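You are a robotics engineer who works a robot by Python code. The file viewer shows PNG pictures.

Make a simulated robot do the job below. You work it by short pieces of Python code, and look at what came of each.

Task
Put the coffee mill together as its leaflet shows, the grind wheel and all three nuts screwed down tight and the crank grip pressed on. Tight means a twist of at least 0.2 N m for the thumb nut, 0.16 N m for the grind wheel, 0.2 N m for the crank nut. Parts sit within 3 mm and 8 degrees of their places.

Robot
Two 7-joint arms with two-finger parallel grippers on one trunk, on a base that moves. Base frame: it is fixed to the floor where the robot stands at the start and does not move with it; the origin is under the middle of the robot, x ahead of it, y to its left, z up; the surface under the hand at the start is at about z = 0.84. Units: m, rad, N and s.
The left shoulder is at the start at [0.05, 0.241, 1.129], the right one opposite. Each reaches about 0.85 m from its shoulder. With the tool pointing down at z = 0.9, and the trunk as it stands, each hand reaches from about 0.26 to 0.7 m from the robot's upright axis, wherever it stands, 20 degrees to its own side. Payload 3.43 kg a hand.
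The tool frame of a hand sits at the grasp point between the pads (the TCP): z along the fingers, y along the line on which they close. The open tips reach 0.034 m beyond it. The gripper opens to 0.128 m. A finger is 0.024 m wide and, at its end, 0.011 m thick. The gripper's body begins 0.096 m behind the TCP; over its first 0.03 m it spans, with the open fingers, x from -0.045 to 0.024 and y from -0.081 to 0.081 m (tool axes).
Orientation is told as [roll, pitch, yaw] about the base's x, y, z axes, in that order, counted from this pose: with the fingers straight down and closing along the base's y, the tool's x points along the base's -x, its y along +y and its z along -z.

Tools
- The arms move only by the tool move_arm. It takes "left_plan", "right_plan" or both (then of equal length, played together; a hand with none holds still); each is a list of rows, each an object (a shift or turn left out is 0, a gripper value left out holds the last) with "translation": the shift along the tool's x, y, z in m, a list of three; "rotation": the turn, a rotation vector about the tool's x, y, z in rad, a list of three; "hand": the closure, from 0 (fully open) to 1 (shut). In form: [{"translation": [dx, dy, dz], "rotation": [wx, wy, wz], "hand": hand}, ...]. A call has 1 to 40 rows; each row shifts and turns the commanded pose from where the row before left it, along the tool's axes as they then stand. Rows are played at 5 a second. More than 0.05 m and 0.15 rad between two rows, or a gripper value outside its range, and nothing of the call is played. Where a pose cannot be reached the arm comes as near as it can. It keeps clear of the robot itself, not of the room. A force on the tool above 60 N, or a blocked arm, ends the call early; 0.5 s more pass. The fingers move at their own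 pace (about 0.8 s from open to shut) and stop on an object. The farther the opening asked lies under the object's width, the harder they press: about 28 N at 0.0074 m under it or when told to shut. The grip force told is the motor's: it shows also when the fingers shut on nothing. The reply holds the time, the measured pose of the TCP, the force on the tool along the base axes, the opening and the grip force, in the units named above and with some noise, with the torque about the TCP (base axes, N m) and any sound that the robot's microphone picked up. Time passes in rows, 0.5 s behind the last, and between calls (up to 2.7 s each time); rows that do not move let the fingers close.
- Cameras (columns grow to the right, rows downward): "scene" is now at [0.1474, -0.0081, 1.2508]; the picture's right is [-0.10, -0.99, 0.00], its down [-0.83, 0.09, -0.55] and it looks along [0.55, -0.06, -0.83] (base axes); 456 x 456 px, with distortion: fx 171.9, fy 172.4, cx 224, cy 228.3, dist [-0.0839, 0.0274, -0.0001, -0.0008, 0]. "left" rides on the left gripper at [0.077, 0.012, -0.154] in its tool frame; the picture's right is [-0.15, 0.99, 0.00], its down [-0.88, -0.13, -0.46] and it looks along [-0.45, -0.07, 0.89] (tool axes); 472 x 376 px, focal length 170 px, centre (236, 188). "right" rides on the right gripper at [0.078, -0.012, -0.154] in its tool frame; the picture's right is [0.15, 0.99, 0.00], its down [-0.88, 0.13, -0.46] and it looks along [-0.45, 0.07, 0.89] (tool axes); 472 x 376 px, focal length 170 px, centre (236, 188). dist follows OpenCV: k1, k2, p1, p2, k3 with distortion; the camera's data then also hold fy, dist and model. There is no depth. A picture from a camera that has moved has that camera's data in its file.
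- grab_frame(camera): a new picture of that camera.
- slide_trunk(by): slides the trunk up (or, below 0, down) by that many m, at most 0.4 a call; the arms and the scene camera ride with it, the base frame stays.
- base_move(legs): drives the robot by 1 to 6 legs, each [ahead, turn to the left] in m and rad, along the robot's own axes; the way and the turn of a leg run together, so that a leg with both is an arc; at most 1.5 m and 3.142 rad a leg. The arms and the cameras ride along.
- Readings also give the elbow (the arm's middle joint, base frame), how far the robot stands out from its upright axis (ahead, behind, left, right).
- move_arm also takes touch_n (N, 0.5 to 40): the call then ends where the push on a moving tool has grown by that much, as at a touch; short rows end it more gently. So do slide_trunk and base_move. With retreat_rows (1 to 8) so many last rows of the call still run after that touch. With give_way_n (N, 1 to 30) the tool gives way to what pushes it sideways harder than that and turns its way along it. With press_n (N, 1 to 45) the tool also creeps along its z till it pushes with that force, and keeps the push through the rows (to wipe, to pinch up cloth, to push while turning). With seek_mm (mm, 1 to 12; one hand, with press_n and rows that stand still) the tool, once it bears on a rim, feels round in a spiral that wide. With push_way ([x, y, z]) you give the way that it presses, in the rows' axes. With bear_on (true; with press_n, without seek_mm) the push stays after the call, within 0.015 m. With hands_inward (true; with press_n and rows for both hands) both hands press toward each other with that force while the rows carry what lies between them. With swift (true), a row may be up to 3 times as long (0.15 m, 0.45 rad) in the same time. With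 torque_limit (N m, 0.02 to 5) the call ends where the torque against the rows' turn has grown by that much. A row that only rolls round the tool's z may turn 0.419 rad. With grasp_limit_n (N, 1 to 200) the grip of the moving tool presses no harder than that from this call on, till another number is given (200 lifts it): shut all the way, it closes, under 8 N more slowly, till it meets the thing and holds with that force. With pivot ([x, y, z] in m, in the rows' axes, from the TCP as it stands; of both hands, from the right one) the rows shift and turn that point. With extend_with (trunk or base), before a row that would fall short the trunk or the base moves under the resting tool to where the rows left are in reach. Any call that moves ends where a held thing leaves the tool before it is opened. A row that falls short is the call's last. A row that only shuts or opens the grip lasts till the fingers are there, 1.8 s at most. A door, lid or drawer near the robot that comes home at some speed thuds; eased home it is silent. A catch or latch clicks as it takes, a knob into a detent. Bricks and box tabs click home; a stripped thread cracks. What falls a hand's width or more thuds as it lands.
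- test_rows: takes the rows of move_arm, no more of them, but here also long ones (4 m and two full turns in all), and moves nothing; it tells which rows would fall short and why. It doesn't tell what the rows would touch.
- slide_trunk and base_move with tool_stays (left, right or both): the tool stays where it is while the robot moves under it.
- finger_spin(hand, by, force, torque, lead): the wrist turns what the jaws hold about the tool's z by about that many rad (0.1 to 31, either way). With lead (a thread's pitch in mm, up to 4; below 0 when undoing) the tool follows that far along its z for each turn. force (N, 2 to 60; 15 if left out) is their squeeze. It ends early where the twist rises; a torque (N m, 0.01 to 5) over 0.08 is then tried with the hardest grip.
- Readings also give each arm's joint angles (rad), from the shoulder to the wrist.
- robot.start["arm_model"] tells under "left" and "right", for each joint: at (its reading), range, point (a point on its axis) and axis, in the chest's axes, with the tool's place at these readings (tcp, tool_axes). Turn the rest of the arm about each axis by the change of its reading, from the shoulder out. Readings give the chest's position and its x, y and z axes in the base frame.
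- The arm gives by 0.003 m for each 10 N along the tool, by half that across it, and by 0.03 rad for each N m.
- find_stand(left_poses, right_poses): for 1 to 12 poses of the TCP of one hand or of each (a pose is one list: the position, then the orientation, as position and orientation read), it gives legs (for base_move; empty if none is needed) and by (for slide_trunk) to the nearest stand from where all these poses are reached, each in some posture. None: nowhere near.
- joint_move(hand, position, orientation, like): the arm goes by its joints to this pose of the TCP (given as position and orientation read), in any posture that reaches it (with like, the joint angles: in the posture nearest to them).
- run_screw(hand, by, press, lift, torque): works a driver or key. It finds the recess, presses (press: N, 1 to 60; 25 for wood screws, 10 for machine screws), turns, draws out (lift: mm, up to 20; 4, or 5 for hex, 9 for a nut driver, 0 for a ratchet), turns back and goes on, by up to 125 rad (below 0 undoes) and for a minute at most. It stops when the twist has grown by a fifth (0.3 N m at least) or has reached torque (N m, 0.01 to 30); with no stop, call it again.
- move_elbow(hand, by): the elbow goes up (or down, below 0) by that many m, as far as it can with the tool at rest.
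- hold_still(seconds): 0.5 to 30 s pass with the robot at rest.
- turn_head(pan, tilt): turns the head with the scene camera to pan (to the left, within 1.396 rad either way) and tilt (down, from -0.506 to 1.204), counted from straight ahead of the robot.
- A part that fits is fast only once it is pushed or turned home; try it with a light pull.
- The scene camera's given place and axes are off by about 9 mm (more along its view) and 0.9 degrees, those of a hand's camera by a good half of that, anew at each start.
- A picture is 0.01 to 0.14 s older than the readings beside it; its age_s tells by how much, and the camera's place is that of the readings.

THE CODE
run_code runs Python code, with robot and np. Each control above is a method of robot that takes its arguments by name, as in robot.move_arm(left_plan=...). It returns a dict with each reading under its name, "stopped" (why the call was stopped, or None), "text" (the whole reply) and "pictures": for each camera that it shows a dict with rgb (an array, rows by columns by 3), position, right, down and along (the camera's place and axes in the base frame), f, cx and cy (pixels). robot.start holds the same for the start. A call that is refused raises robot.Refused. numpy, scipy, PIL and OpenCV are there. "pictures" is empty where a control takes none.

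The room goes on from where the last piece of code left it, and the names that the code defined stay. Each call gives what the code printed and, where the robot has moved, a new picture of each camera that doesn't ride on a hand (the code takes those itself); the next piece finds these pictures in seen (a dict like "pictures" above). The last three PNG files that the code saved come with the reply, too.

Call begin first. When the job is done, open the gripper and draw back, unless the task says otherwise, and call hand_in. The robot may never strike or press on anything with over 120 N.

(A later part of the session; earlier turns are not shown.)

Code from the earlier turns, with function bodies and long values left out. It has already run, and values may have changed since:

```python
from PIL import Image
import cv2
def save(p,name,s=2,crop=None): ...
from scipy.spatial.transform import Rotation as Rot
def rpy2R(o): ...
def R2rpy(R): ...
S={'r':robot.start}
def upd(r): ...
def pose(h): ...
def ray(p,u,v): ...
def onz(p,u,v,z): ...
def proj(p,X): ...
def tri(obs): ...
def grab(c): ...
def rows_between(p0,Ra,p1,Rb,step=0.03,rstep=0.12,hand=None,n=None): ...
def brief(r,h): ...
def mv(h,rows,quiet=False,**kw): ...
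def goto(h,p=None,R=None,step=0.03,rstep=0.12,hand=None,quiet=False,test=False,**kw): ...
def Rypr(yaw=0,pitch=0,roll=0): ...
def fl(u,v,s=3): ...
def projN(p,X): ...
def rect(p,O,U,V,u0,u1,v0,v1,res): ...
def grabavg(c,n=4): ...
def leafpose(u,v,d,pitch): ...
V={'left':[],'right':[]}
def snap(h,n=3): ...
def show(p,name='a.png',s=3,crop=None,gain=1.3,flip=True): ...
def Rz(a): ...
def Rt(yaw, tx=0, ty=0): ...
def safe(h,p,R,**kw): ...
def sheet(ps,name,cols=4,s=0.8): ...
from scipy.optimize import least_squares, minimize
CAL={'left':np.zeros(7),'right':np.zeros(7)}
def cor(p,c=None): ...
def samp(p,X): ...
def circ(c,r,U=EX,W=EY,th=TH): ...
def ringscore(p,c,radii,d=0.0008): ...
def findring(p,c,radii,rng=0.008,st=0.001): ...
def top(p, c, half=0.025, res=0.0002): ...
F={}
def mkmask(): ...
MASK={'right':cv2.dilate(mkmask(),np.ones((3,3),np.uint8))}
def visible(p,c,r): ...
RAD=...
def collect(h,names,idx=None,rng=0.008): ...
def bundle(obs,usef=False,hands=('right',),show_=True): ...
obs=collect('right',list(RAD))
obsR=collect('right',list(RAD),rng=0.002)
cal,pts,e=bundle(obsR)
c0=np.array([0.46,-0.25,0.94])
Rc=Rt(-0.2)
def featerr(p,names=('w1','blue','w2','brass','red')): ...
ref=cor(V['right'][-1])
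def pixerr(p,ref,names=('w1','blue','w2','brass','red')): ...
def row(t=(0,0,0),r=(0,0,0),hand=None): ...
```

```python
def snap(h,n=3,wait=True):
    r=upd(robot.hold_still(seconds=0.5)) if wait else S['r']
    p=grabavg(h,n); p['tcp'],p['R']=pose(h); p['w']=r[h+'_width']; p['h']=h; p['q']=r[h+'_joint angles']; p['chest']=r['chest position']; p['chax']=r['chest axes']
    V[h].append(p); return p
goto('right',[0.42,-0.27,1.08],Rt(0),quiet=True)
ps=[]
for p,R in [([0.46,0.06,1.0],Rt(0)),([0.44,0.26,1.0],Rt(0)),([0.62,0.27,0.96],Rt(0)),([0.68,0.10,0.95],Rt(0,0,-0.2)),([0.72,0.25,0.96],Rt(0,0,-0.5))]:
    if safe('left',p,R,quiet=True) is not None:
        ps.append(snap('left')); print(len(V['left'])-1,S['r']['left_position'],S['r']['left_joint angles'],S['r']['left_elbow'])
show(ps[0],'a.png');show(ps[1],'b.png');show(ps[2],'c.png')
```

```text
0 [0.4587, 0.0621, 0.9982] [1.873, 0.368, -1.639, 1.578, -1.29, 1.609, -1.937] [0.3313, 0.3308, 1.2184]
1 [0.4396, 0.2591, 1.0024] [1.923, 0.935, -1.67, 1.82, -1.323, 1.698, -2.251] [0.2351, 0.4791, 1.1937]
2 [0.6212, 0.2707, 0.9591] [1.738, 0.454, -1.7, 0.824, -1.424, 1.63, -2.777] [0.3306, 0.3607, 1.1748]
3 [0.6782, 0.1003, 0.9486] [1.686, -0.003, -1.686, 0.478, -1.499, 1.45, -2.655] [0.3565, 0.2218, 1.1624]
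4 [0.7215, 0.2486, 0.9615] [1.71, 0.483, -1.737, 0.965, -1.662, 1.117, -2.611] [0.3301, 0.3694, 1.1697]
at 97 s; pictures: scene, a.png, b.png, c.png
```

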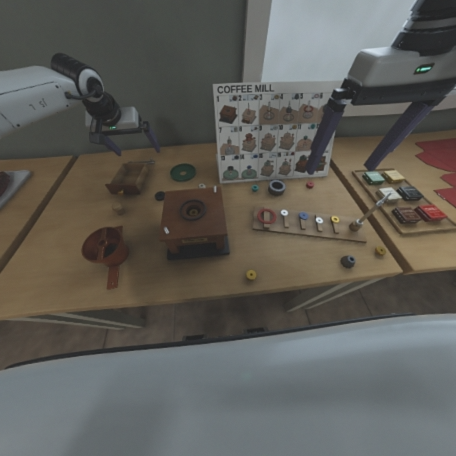

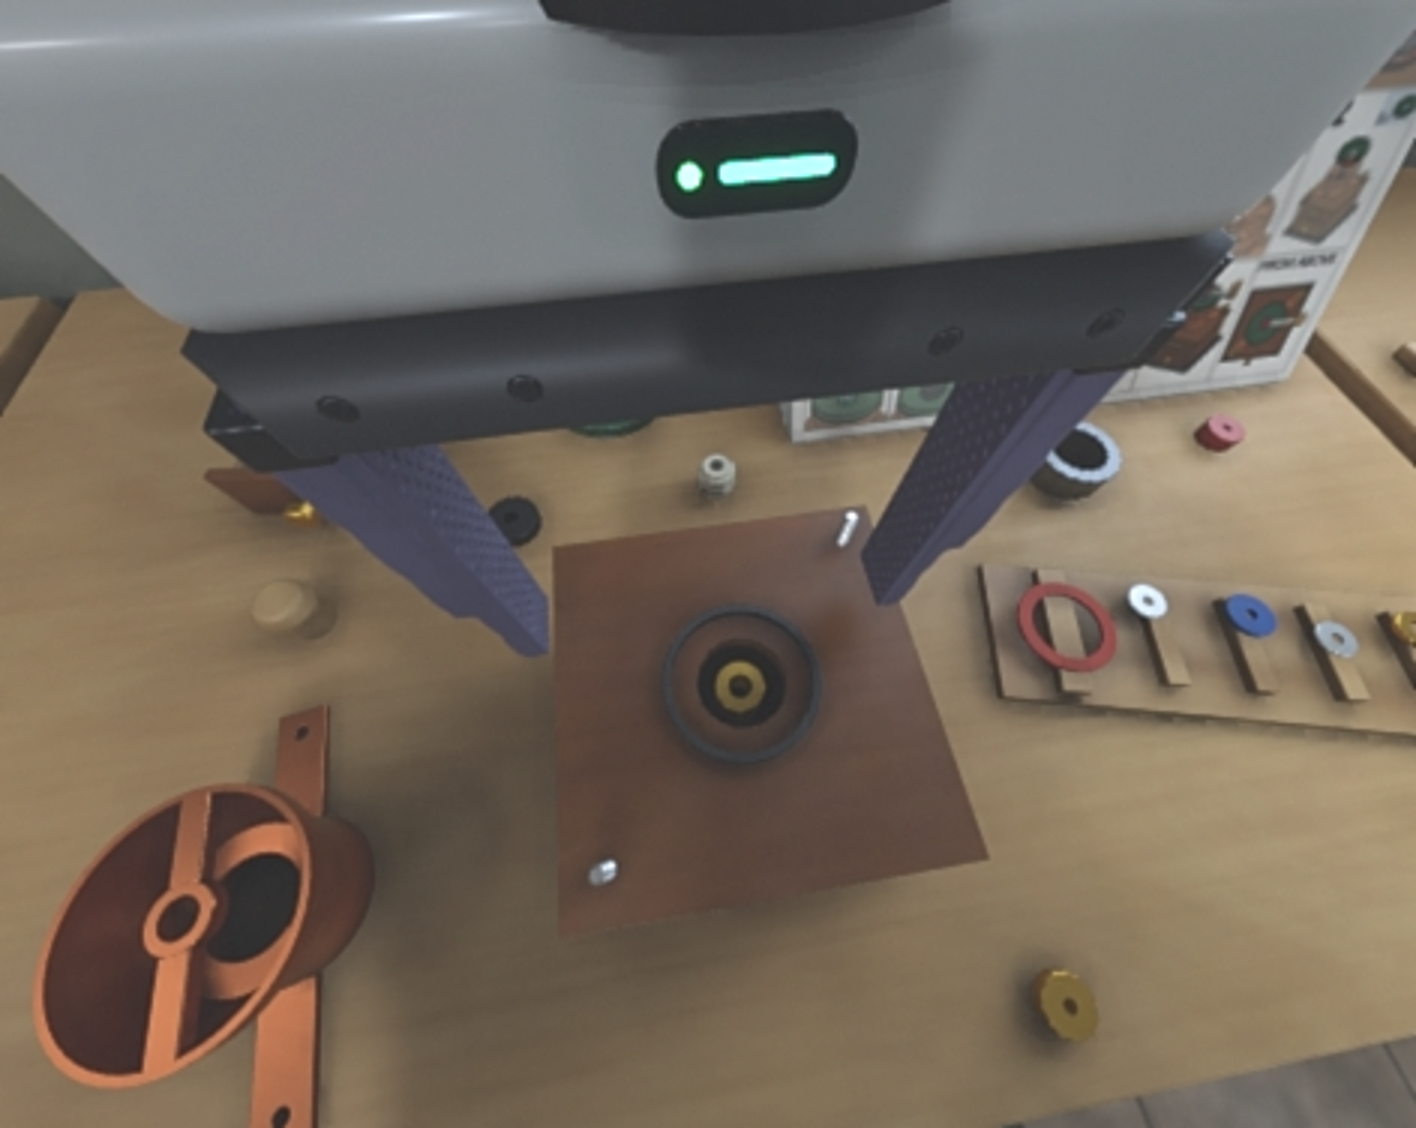

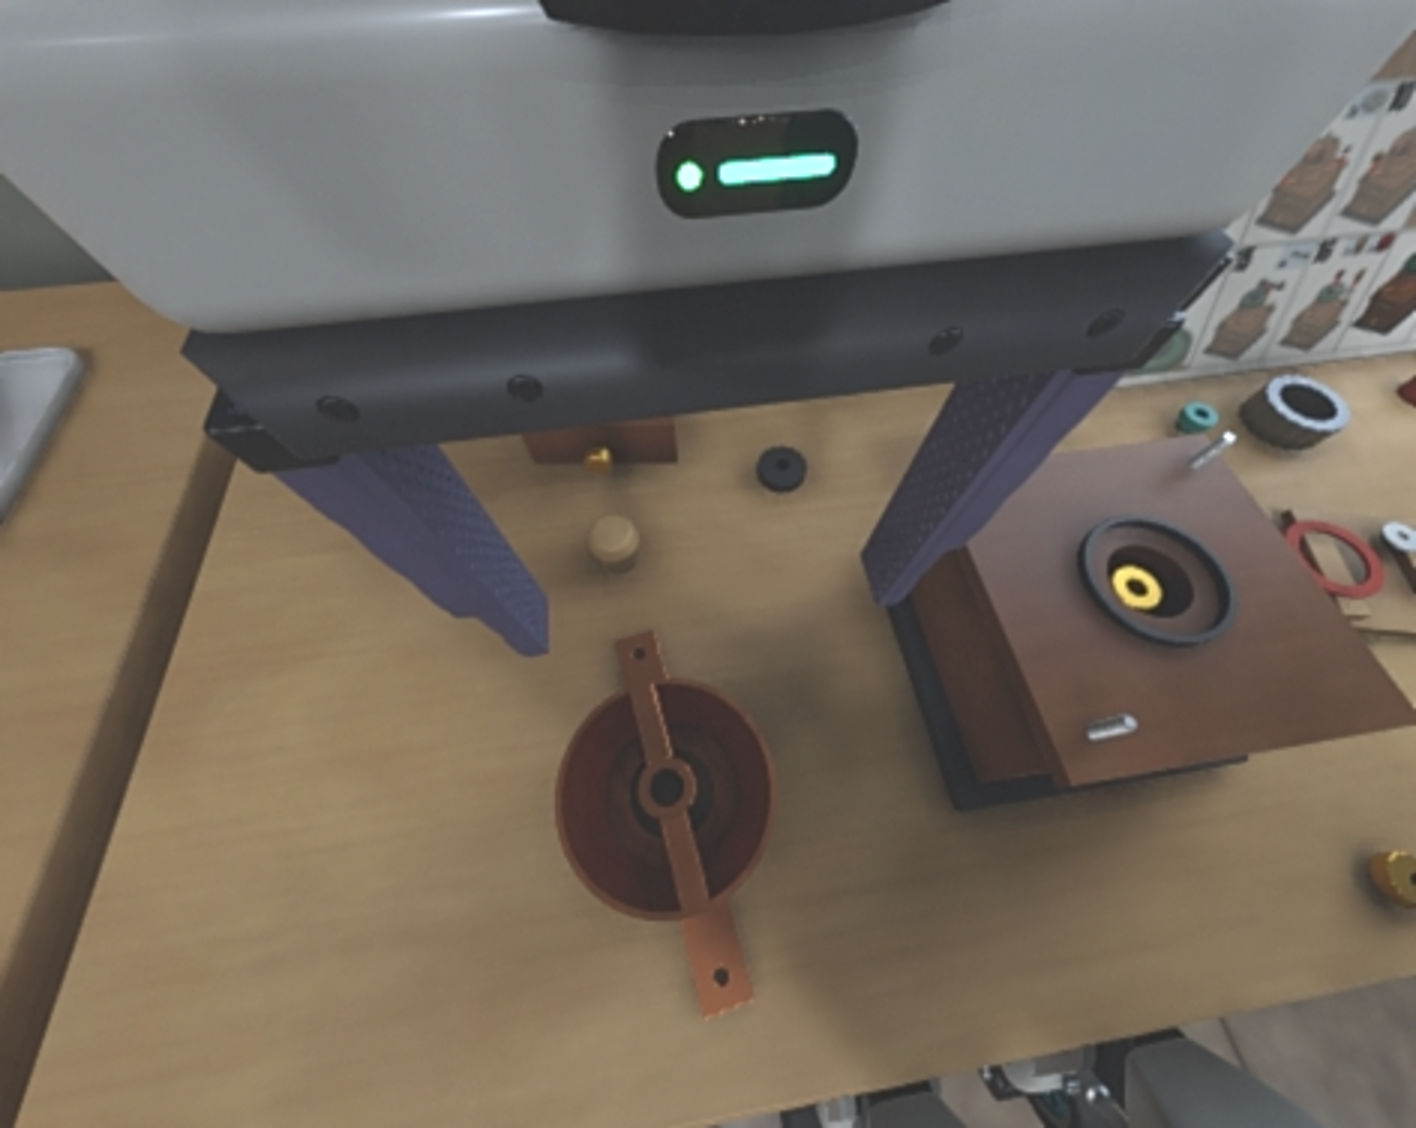

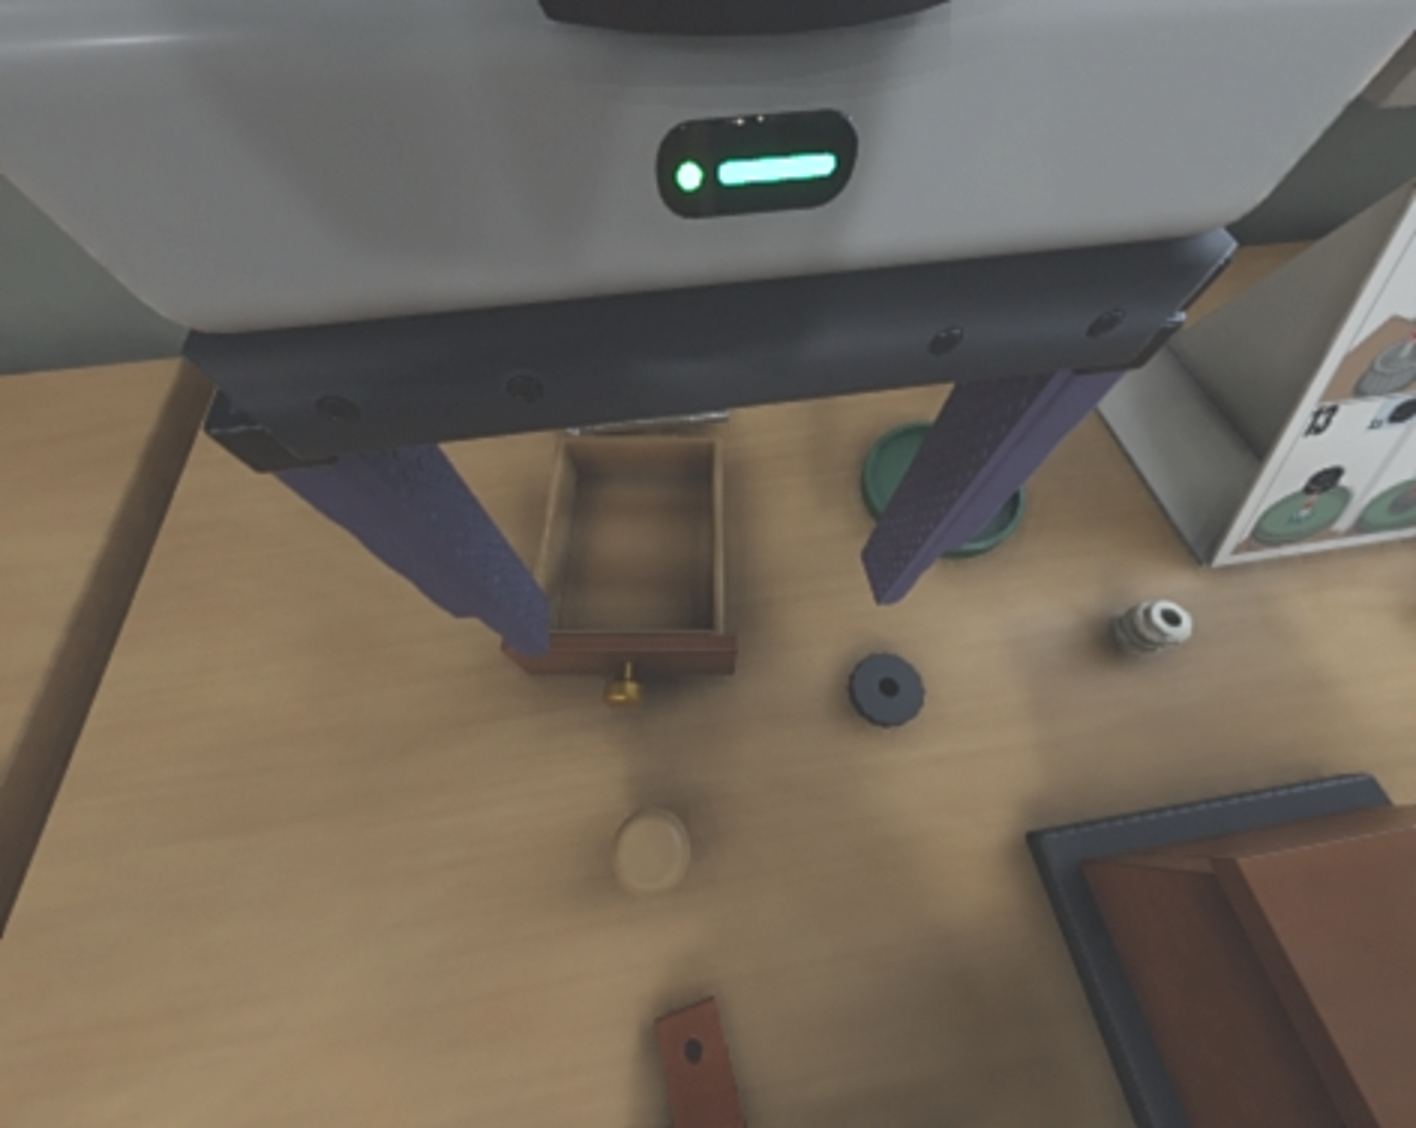

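```python
show(ps[3],'a.png');show(ps[4],'b.png')
```

```text
at 97 s; pictures: a.png, b.png
```

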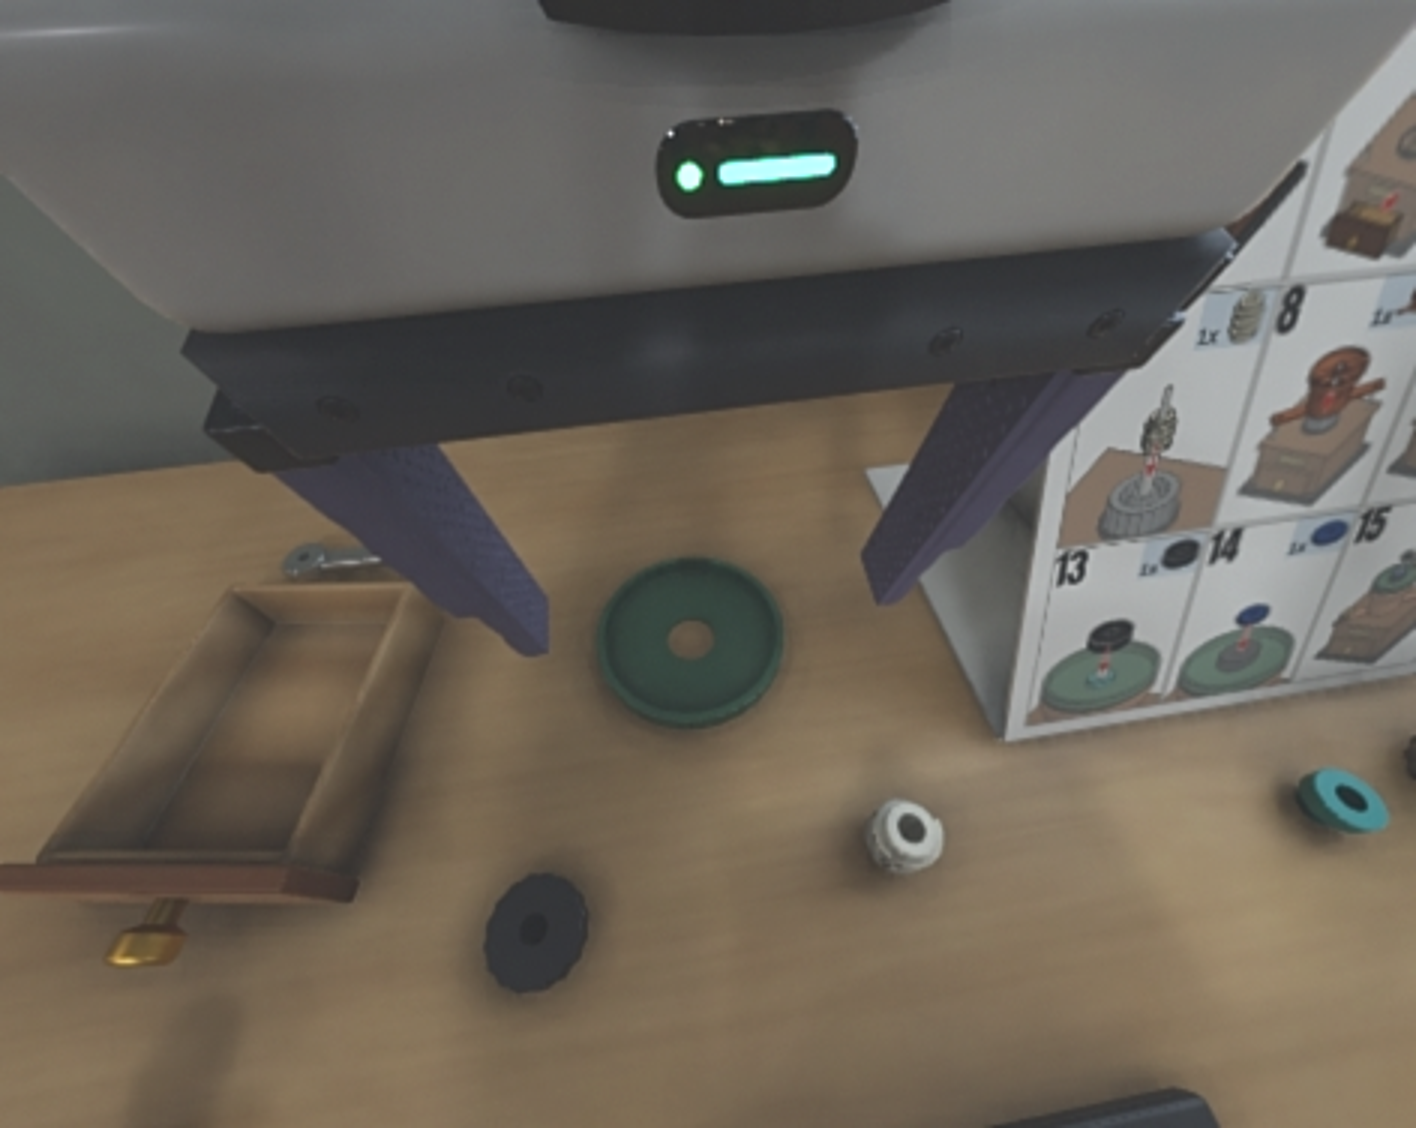

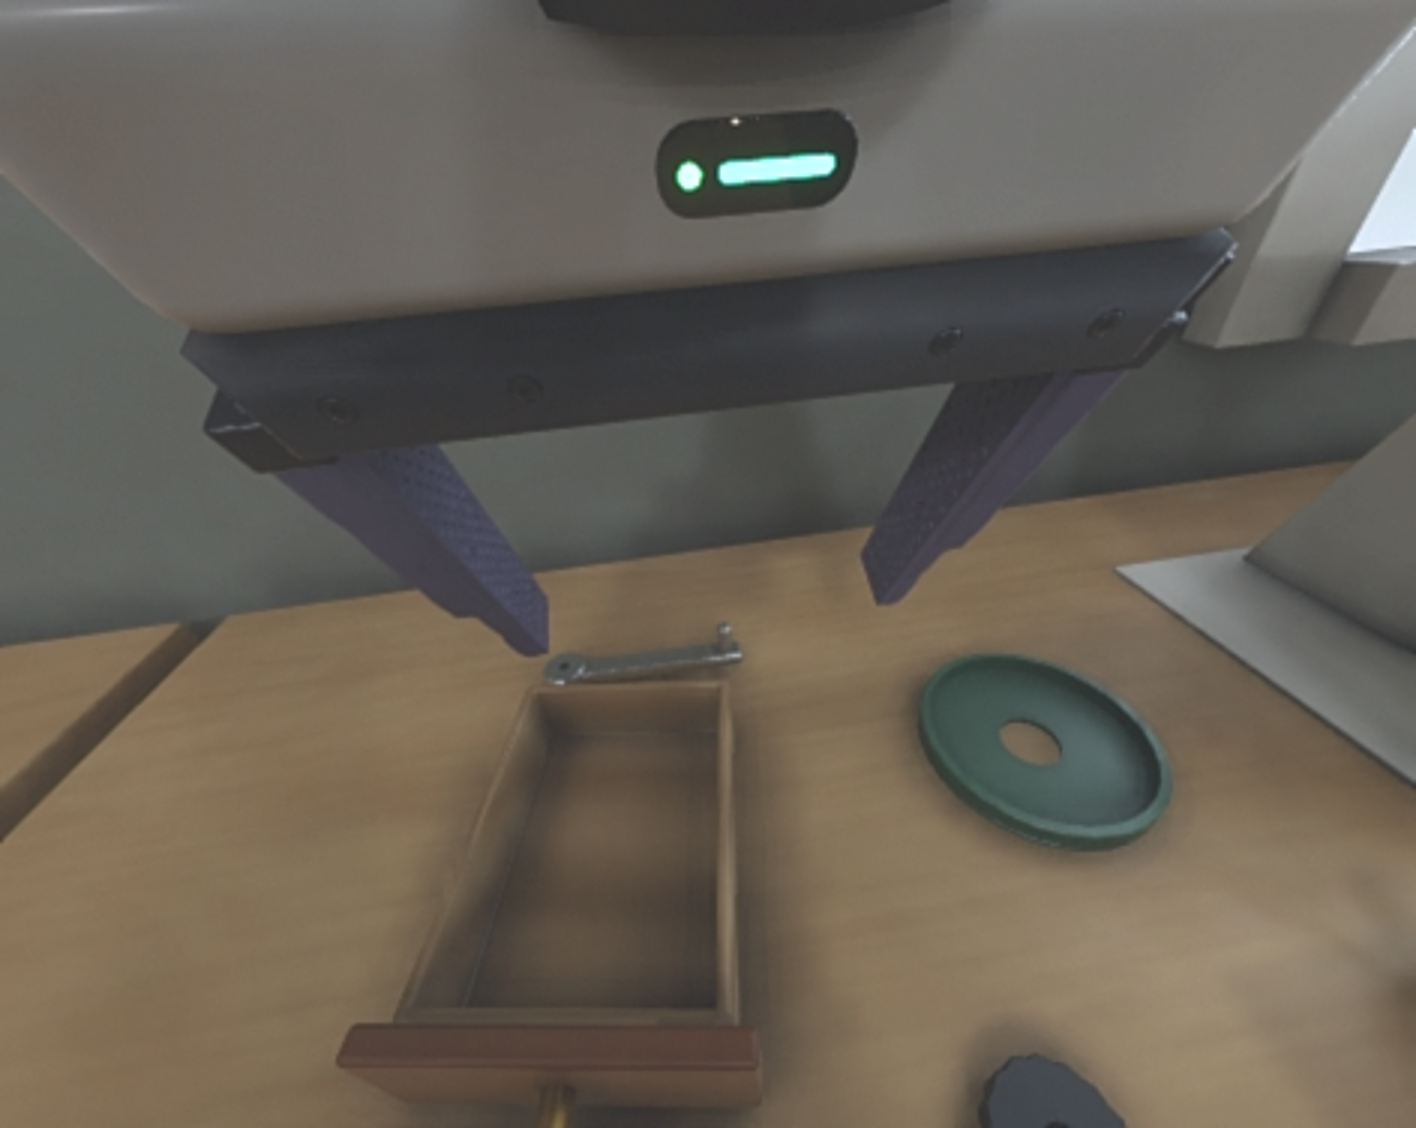

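```python
goto('right',[0.40,-0.42,1.10],Rt(0),quiet=True)
goto('left',[0.58,0.18,1.03],Rt(0),quiet=True)
plan=[([0.56,0.10,0.99],Rt(0.8)),([0.54,0.10,0.99],Rt(1.6)),([0.5,0.12,1.0],Rt(2.4)),([0.48,0.08,1.0],Rt(3.1)),([0.44,0.04,1.0],Rt(3.9)),([0.44,0.02,1.0],Rt(4.6)),([0.44,-0.02,1.02],Rt(3.9)),
([0.44,-0.14,0.99],Rt(3.1)),([0.44,-0.16,0.95],Rt(2.3)),([0.45,-0.14,0.95],Rt(1.55)),([0.45,-0.14,1.0],Rt(1.55,0,0.3)),([0.45,-0.16,0.95],Rt(0.7)),([0.47,-0.17,0.95],Rt(0)),([0.5,-0.15,1.0],Rt(0,0,-0.4)),([0.46,-0.1,1.01],Rt(-0.6)),([0.42,0.0,1.03],Rt(0,0.3,0)),([0.36,0.03,1.0],Rt(0,0,-0.3))]
for p,R in plan:
    if safe('left',p,R,quiet=True) is not None:
        snap('left'); print(len(V['left'])-1,S['r']['left_position'],S['r']['left_joint angles'],S['r']['left_elbow'])
sheet(V['left'][5:],'a.png',4,1)
```

```text
5 [0.5616, 0.098, 0.9903] [1.836, 0.271, -1.726, 1.107, -1.304, 1.613, -1.52] [0.345, 0.3035, 1.2088]
6 [0.5406, 0.0999, 0.9903] [1.876, 0.326, -1.765, 1.251, -1.271, 1.576, -0.642] [0.337, 0.3222, 1.2179]
7 [0.4978, 0.1202, 0.9989] [1.979, 0.457, -1.834, 1.497, -1.204, 1.522, 0.239] [0.3151, 0.3622, 1.2404]
8 [0.4811, 0.0825, 1.0017] [2.039, 0.36, -1.897, 1.51, -1.122, 1.463, 1.018] [0.3169, 0.3327, 1.2613]
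9 [0.4405, 0.037, 1.0012] [2.142, 0.258, -1.972, 1.606, -1.011, 1.347, 1.927] [0.3109, 0.3046, 1.2906]
10 [0.4404, 0.0203, 0.9986] [2.208, 0.176, -2.063, 1.576, -0.913, 1.276, 2.592] [0.3036, 0.2791, 1.3072]
11 [0.4381, -0.0191, 1.0205] [2.133, 0.093, -1.904, 1.44, -0.972, 1.415, 1.963] [0.3168, 0.251, 1.2933]
12 [0.4421, -0.1407, 0.9913] [1.951, -0.284, -1.799, 0.998, -1.08, 1.503, 1.182] [0.3233, 0.1365, 1.2364]
SKIP [0.44, -0.16, 0.95] left hand would fall short: row 6, 7 (row 6: the arm would meet the robot's body; short by 0.006 m and 0.122 rad; no clear posture reaches the last pose from here; it does with the base 0.1 m ahead and 0.0 to the left; it does with the tool turned by [-0.017, -0.262, 0.0] rad about the base axes; with extend_with the robot looks for a place from which the rows are in reach)
13 [0.4487, -0.1398, 0.9473] [1.794, -0.272, -1.723, 1.005, -1.276, 1.51, -0.344] [0.3362, 0.1387, 1.1963]
14 [0.4512, -0.1414, 1.0023] [1.834, -0.033, -1.607, 1.25, -1.218, 1.323, -0.319] [0.349, 0.2141, 1.2097]
SKIP [0.45, -0.16, 0.95] left hand would fall short: row 8 (row 8: the arm would meet the robot's body; short by 0.007 m and 0.105 rad; no clear posture reaches the last pose from here; it does with the base 0.1 m ahead and 0.0 to the left; it does with the tool turned by [-0.192, -0.175, 0.0] rad about the base axes; with extend_with the robot looks for a place from which the rows are in reach)
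SKIP [0.47, -0.17, 0.95] left hand would fall short: row 10, 11, 12, 13, 14 (row 10: the arm would meet the robot's body; short by 0.003 m and 0.087 rad; no clear posture reaches the last pose from here; it does with the base 0.1 m ahead and 0.0 to the left; it does with the tool turned by [-0.262, 0.0, 0.0] rad about the base axes; with extend_with the robot looks for a place from which the rows are in reach)
15 [0.4983, -0.1498, 0.9986] [1.925, -0.265, -1.724, 1.138, -1.548, 1.422, -1.738] [0.3288, 0.1427, 1.2271]
16 [0.4602, -0.0982, 1.0099] [1.852, -0.147, -1.583, 1.07, -1.3, 1.656, -2.513] [0.3447, 0.1749, 1.2137]
17 [0.4215, -0.0025, 1.0321] [1.836, 0.422, -1.506, 1.716, -1.222, 1.417, -1.824] [0.327, 0.3452, 1.2112]
18 [0.3597, 0.0311, 0.9978] [2.025, 0.349, -1.653, 2.131, -1.47, 1.471, -1.368] [0.3212, 0.3294, 1.2619]
at 133 s; pictures: scene, a.png
```

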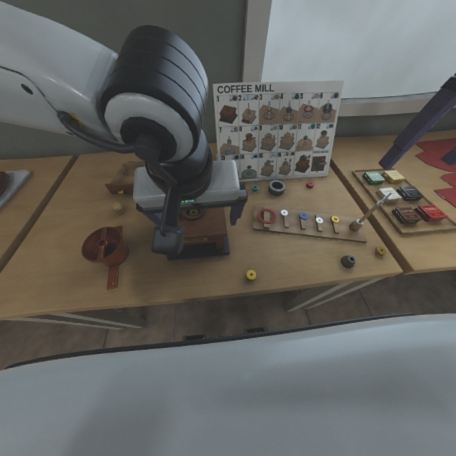

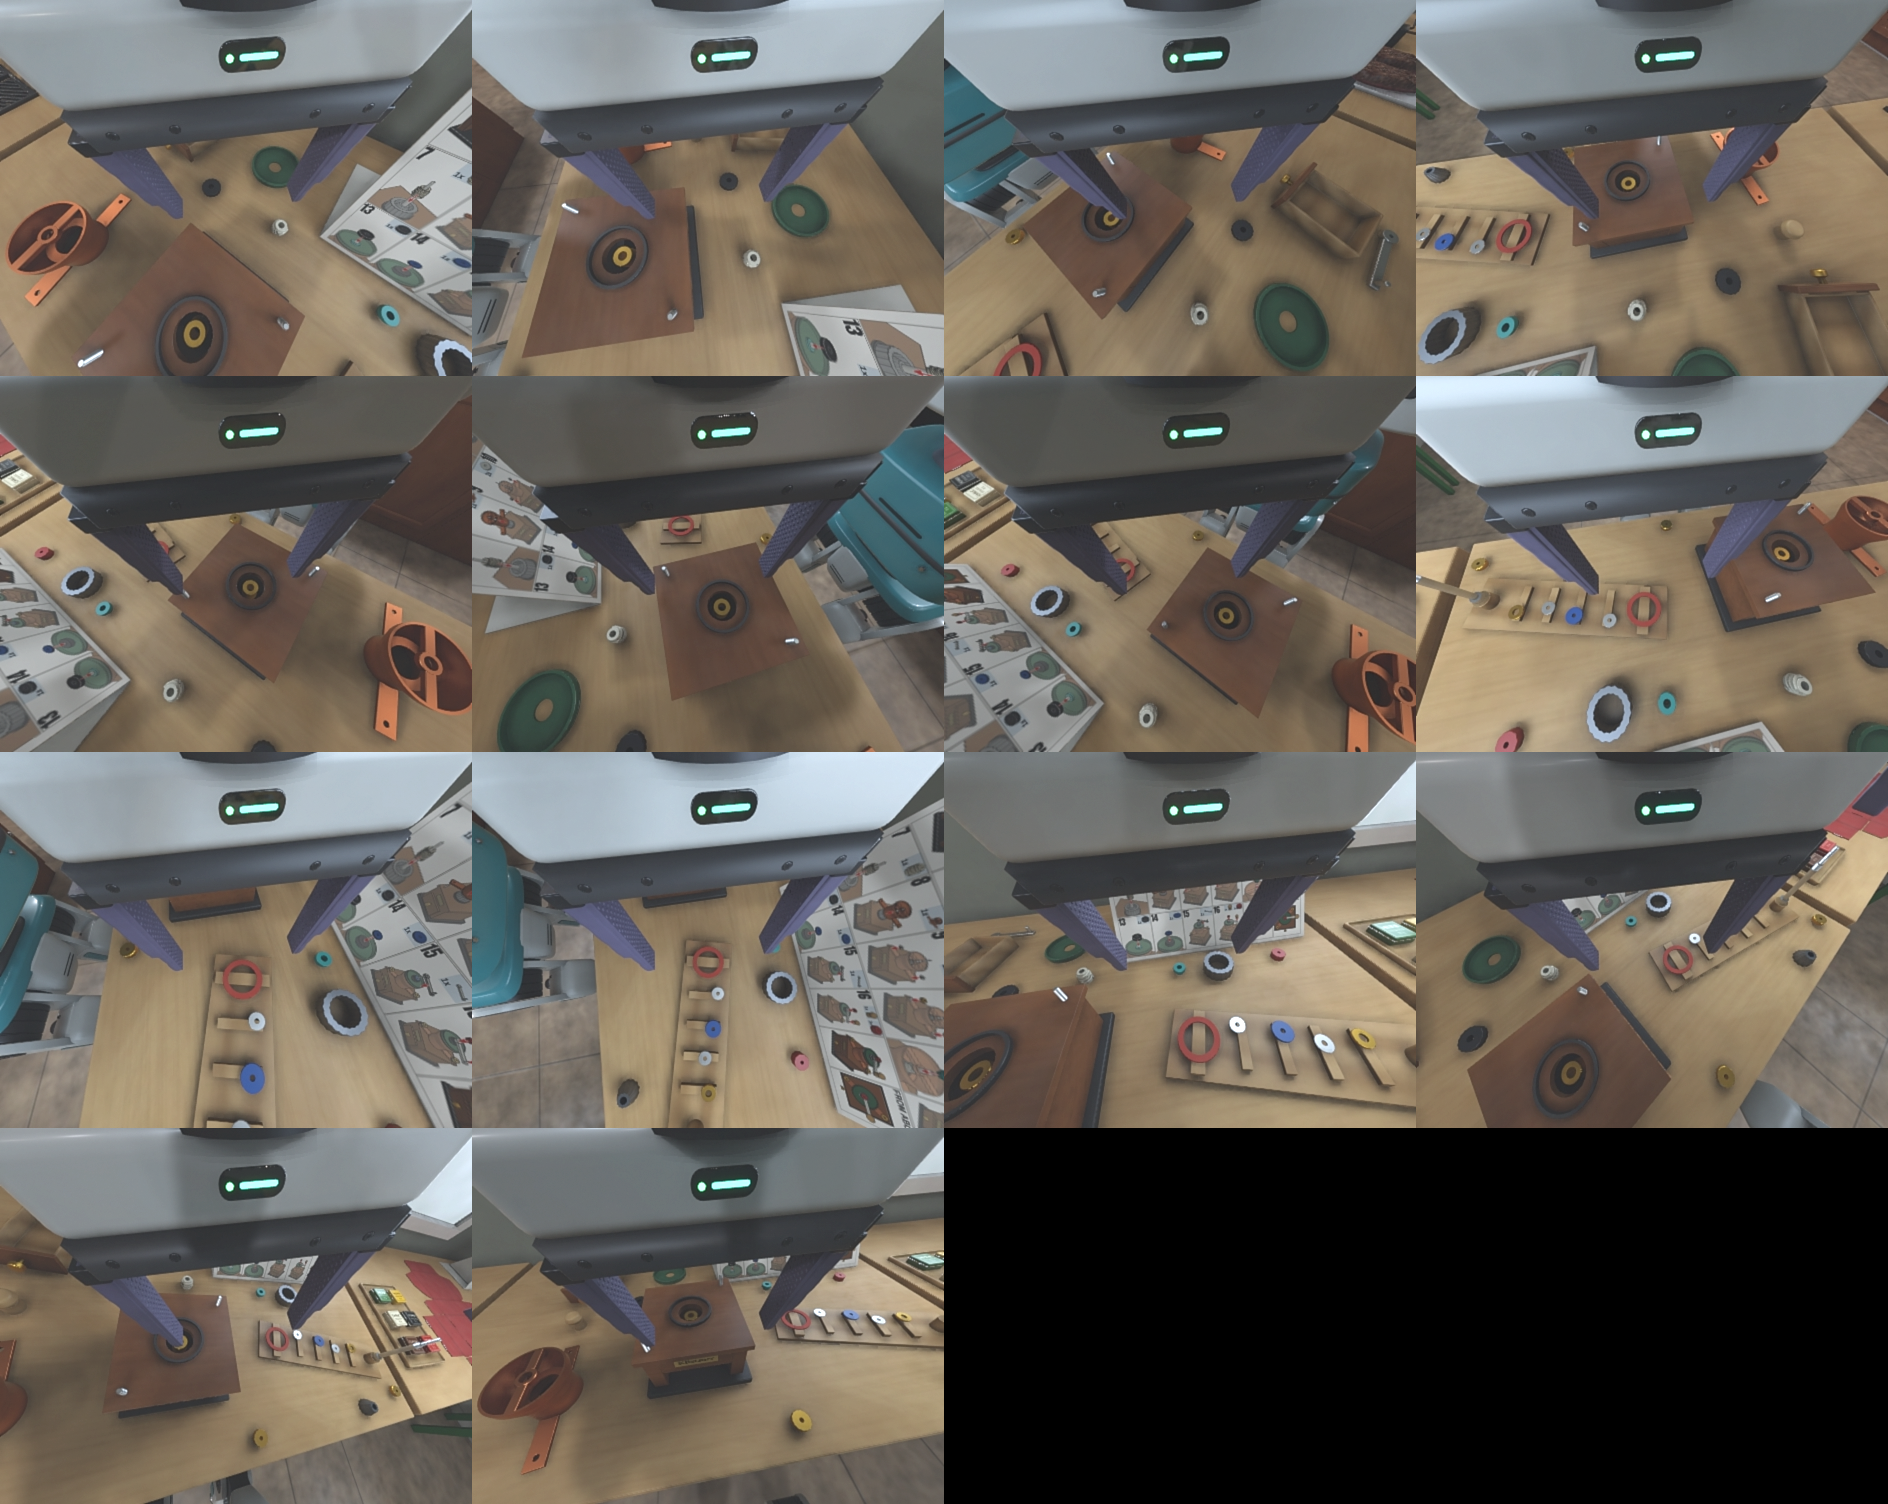

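```python
m=np.zeros((376,472),np.uint8)
for poly in ([(275,470),(440,445),(549,600),(548,655),(525,657),(455,615)],[(955,382),(1120,370),(965,548),(900,602),(878,604),(862,556)],
   [(0,0),(0,175),(185,330),(205,430),(260,472),(1150,365),(1185,315),(1238,245),(1416,30),(1416,0)]):
    cv2.fillPoly(m,[np.array([fl(*q) for q in poly]).round().astype(np.int32)],1)
MASK['left']=cv2.dilate(m,np.ones((3,3),np.uint8))
obsL=collect('left',list(RAD),rng=0.012)
cal,pts,e=bundle(obsR+obsL,hands=('right','left'),show_=False); print(cal); CAL.update(cal)
obsL=collect('left',list(RAD),rng=0.004)
cal,pts,e=bundle(obsR+obsL,hands=('right','left'),show_=False); print(cal,np.sqrt((e**2).mean()),np.abs(e).max()); CAL.update(cal); F.update(pts)
L=lambda i:cor(V['left'][i])
def T(*o): return tri([(L(i),*fl(u,v)) for i,u,v in o])
def sh(i,u,v): k=i-5; return (i,(u-472*(k%4))*3+1,(v-376*(k//4))*3+1)
print('bush',T((0,741,685),(1,1136,586),sh(6,623,256),sh(8,1628,183),sh(10,722,607)))
print('wheel',T((1,783,465),(2,889,687),(3,535,928),sh(8,1728,281)))
print('spring',T((0,716,465),(2,1171,617),(3,912,827),sh(8,1637,311)))
print('lid',T((3,690,640),(4,1030,742),sh(7,1287,321),sh(10,543,710)))
print('nutA',T((0,1071,1006),sh(18,802,1420),sh(12,1666,525)))
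print('knob',T((1,613,538),(2,651,853),(0,283,605)))
print('hopper hub',T((0,178,917),(1,666,788),sh(9,432,663)))
print('hopper hole far',T((0,302,733),(1,639,653),(2,694,1051)))
print('hopper hole near',T((0,282,1116),(1,721,977)))
print('stud1 top',T((0,604,871),(1,1129,722)),'stud2 top',T((0,852,516),(1,1229,437)))
print('box corner',T((0,987,858),(1,1416,722)),T((0,560,935),(1,1068,783)),T((0,863,506),(1,1207,435)))
```

```text
{'right': array([ 0.0033,  0.0019, -0.0051, -0.0018,  0.0024,  0.0096,  0.    ]), 'left': array([ 0.0024,  0.0009, -0.0029, -0.0001,  0.0005,  0.0062,  0.    ])}
{'right': array([ 0.0033,  0.0019, -0.0052, -0.0016,  0.0024,  0.0097,  0.    ]), 'left': array([ 0.0023,  0.0009, -0.0029, -0.0001,  0.0007,  0.0063,  0.    ])} 0.48825044294317343 1.448082252660356
bush (array([0.4315, 0.0524, 0.9342]), [1.4, 0.4, 1.1, 0.7, 0.7])
wheel (array([0.5902, 0.1813, 0.852 ]), [1.1, 0.8, 0.9, 0.7])
spring (array([0.5991, 0.036 , 0.872 ]), [0.9, 0.6, 1.0, 1.0])
lid (array([0.7102, 0.1067, 0.8429]), [1.3, 0.2, 1.3, 1.5])
nutA (array([ 0.2814, -0.0796,  0.8518]), [1.1, 1.5, 0.8])
knob (array([0.5344, 0.3092, 0.8741]), [1.4, 0.9, 0.9])
hopper hub (array([0.3794, 0.2889, 0.9122]), [0.9, 0.3, 0.9])
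hopper hole far (array([0.4632, 0.3019, 0.8484]), [0.7, 1.1, 0.8])
hopper hole near (array([0.2968, 0.2766, 0.85  ]), [0.2, 0.2])
stud1 top (array([0.372 , 0.1121, 0.9619]), [0.1, 0.1]) stud2 top (array([ 0.4905, -0.0055,  0.9644]), [0.5, 0.5])
box corner (array([ 0.3544, -0.0232,  0.9401]), [0.3, 0.3]) (array([0.3548, 0.1318, 0.9424]), [0.1, 0.1]) (array([ 0.5052, -0.0199,  0.947 ]), [0.7, 0.7])
at 133 s; pictures: none, as the robot has not moved
```

```python
F.update(bush=np.array([0.4315,0.0524,0.9342]),wheel=np.array([0.5902,0.1813,0.852]),spring=np.array([0.5991,0.036,0.872]),lid=np.array([0.7102,0.1067,0.8429]),nutA=np.array([0.2814,-0.0796,0.8518]),knob=np.array([0.5344,0.3092,0.8741]),hub=np.array([0.3794,0.2889,0.9122]))
def bestviews(c,r,n=4,hands=('left','right'),since=None):
    out=[]
    for h in hands:
        for i,p in enumerate(V[h]):
            q=cor(p)
            if visible(q,c,r):
                X=circ(c,r); mx,my=projN(q,X); out.append((cv2.contourArea(np.c_[mx,my].astype(np.float32)),h,i))
    out.sort(reverse=True); return [(h,i) for _,h,i in out[:n]]
def grid(im,half,res,step=0.01):
    im=np.clip(im.astype(float)*1.4,0,255).astype(np.uint8).copy(); n=im.shape[0]; c=half/res
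    for k in range(-int(half/step),int(half/step)+1):
        x=int(round(c+k*step/res)); L_=10 if k else 20
        cv2.line(im,(x,0),(x,L_),(255,255,0),1);cv2.line(im,(0,x),(L_,x),(255,255,0),1)
        cv2.line(im,(x,int(c)-2),(x,int(c)+2),(0,255,255),1);cv2.line(im,(int(c)-2,x),(int(c)+2,x),(0,255,255),1)
    return im
def crops(cs,name='a.png',half=0.03,n=4,N=300,r=0.015):
    cols=[]
    for c in cs:
        res=2*half/N
        col=[grid(top(cor(V[h][i]),c,half,res)[:N,:N],half,res) for h,i in bestviews(c,r,n)]
        while len(col)<n: col.append(np.zeros((N,N,3),np.uint8))
        cols.append(np.vstack(col))
    Image.fromarray(np.hstack(cols)).save(name)
crops([F[n] for n in ('wheel','spring','nutA','knob')],'a.png',0.025)
crops([F[n] for n in ('bush','lid','hub')],'b.png',0.055,N=440,n=3)
```

```text
at 133 s; pictures: a.png, b.png
```

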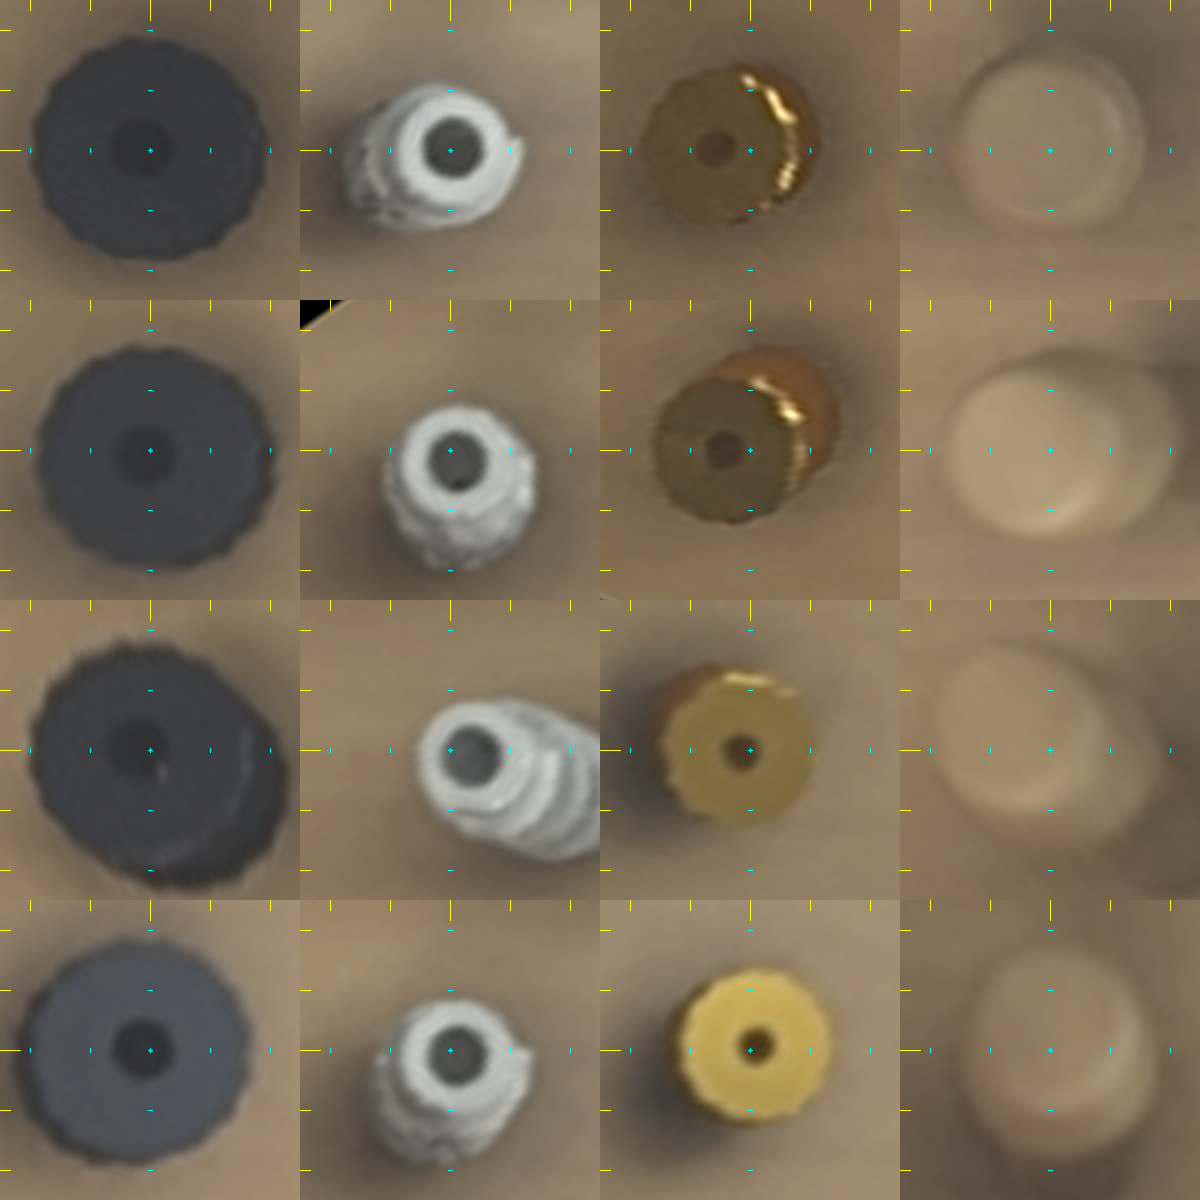

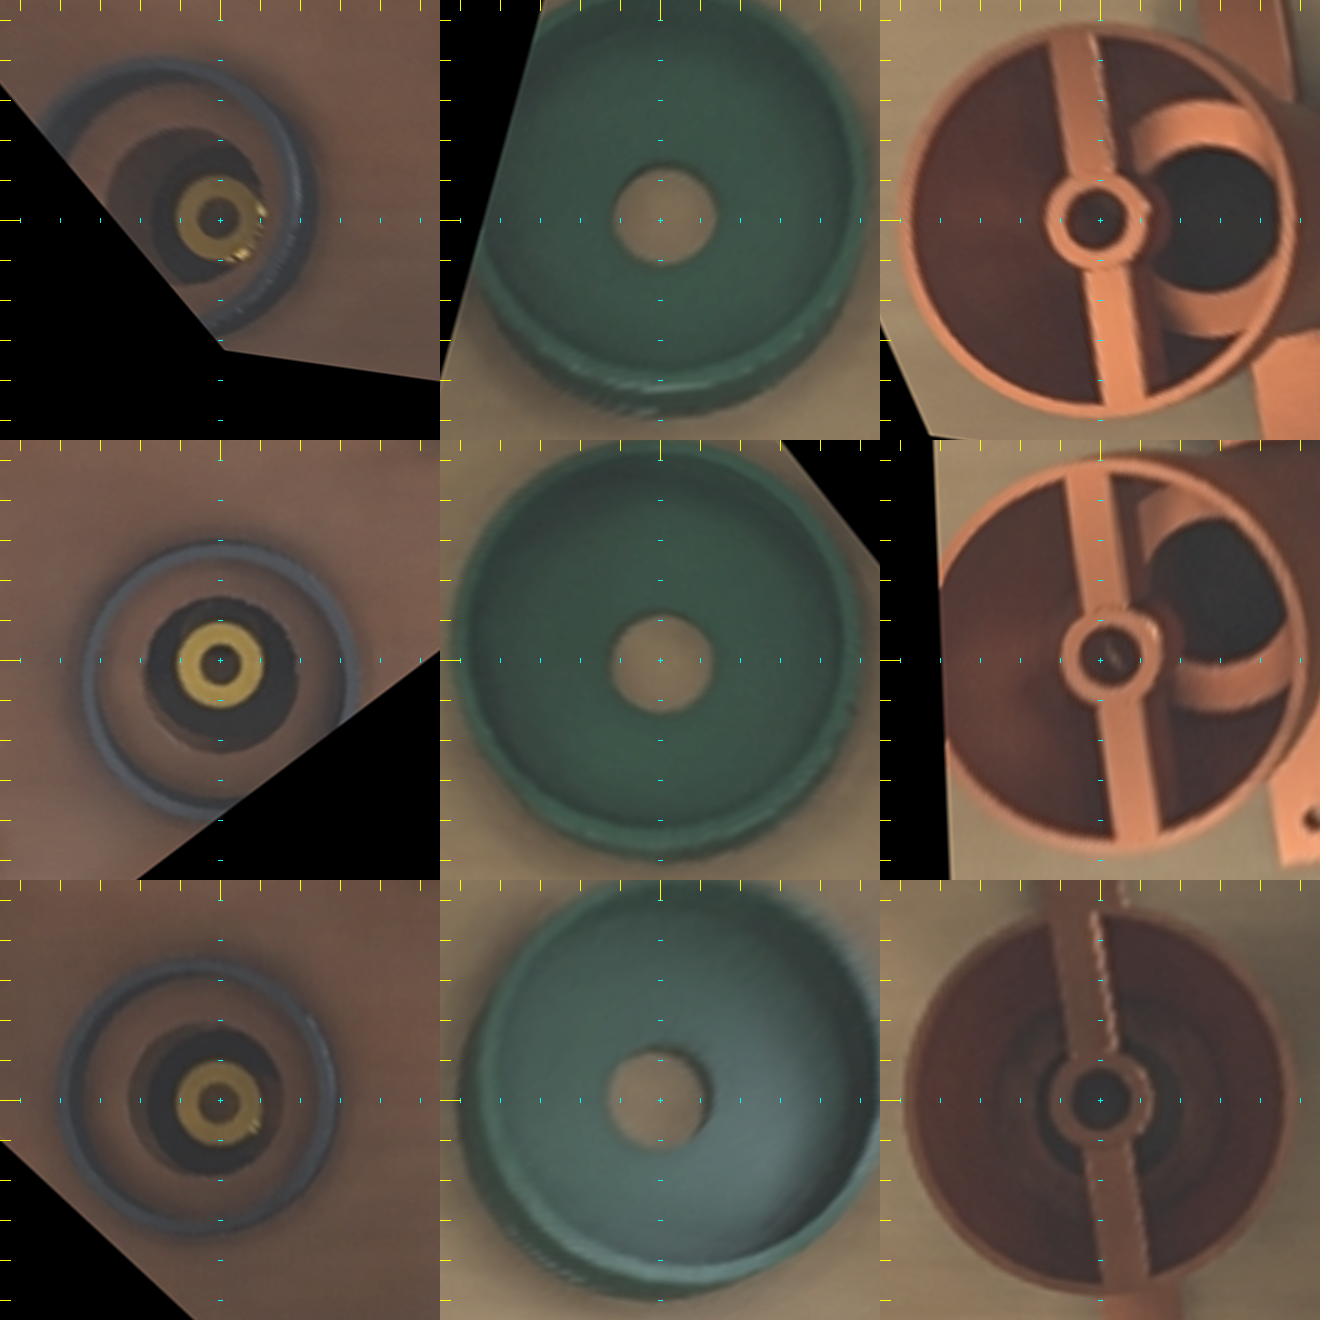

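```python
goto('left',[0.40,0.10,1.06],Rt(0),quiet=True)
goto('left',[0.42,0.36,1.08],Rt(0),quiet=True)
goto('right',[0.42,-0.15,1.08],Rt(0),quiet=True)
n0=len(V['right'])
plan=[([0.46,0.03,1.01],Rt(0)),([0.46,0.05,1.01],Rt(0.7)),([0.44,0.03,1.01],Rt(-0.8)),([0.44,0.03,1.01],Rt(-1.6)),([0.44,0.03,1.01],Rt(-2.4)),([0.42,0.04,1.01],Rt(-3.1)),([0.43,0.06,1.01],Rt(-3.9)),([0.42,0.0,1.03],Rt(-2.0)),([0.36,-0.05,1.02],Rt(-0.6)),([0.33,-0.12,0.95],Rt(0)),([0.31,-0.30,0.94],Rt(0)),([0.30,-0.32,0.94],Rt(-1.0)),([0.36,-0.33,1.05],Rt(-1.0)),([0.36,-0.42,1.05],Rt(0)),([0.45,-0.46,1.05],Rt(-0.5)),([0.42,-0.36,1.05],Rt(-1.5,0,-0.3))]
for p,R in plan:
    if safe('right',p,R,quiet=True) is not None:
        snap('right'); print(len(V['right'])-1,S['r']['right_position'],S['r']['right_joint angles'],S['r']['right_elbow'])
sheet(V['right'][n0:],'a.png',4,1)
```

```text
42 [0.4612, 0.0294, 1.0087] [1.991, 0.068, -1.789, 1.325, -1.117, 1.506, -1.946] [0.3361, -0.2415, 1.2576]
43 [0.4593, 0.0509, 1.0115] [1.934, 0.016, -1.705, 1.262, -1.182, 1.562, -2.621] [0.3422, -0.2268, 1.2448]
44 [0.44, 0.0292, 1.0098] [2.093, 0.073, -1.883, 1.426, -1.016, 1.414, -1.122] [0.3186, -0.241, 1.2801]
45 [0.4406, 0.0291, 1.0082] [2.173, 0.038, -1.993, 1.414, -0.894, 1.344, -0.375] [0.3115, -0.2344, 1.3032]
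46 [0.441, 0.0303, 1.0129] [2.279, -0.017, -2.136, 1.414, -0.726, 1.257, 0.33] [0.2943, -0.2186, 1.3253]
47 [0.4197, 0.0393, 1.0097] [2.395, -0.089, -2.231, 1.482, -0.576, 1.155, 1.005] [0.2683, -0.1967, 1.3493]
48 [0.4292, 0.0603, 1.009] [2.337, -0.143, -2.199, 1.367, -0.597, 1.213, 1.808] [0.2784, -0.1807, 1.3355]
49 [0.42, 0.001, 1.0293] [2.166, 0.182, -1.883, 1.569, -0.977, 1.405, 0.112] [0.3084, -0.2785, 1.3001]
50 [0.36, -0.0495, 1.019] [2.056, 0.408, -1.691, 1.913, -1.129, 1.503, -1.082] [0.3093, -0.3471, 1.2664]
51 [0.3298, -0.1237, 0.9521] [1.92, 0.679, -1.738, 2.21, -1.312, 1.454, -1.651] [0.2891, -0.4191, 1.2171]
52 [0.3125, -0.2979, 0.9386] [1.939, 1.346, -1.789, 2.353, -1.414, 1.618, -2.14] [0.1358, -0.5373, 1.1587]
53 [0.3003, -0.3209, 0.9415] [1.881, 1.463, -1.728, 2.382, -1.443, 1.648, -1.223] [0.0994, -0.5487, 1.1515]
54 [0.3592, -0.328, 1.0509] [2.035, 1.232, -1.562, 2.018, -1.222, 1.904, -1.295] [0.1586, -0.527, 1.1826]
55 [0.3602, -0.4216, 1.0493] [2.007, 1.395, -1.536, 1.88, -1.344, 1.988, -2.604] [0.1162, -0.5423, 1.1601]
56 [0.4486, -0.4596, 1.0501] [1.993, 1.19, -1.627, 1.466, -1.449, 1.916, -2.347] [0.1714, -0.5203, 1.1816]
57 [0.4206, -0.3607, 1.0503] [2.155, 1.018, -1.831, 1.852, -1.44, 1.922, -0.876] [0.2006, -0.4954, 1.2269]
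at 179 s; pictures: scene, a.png
```

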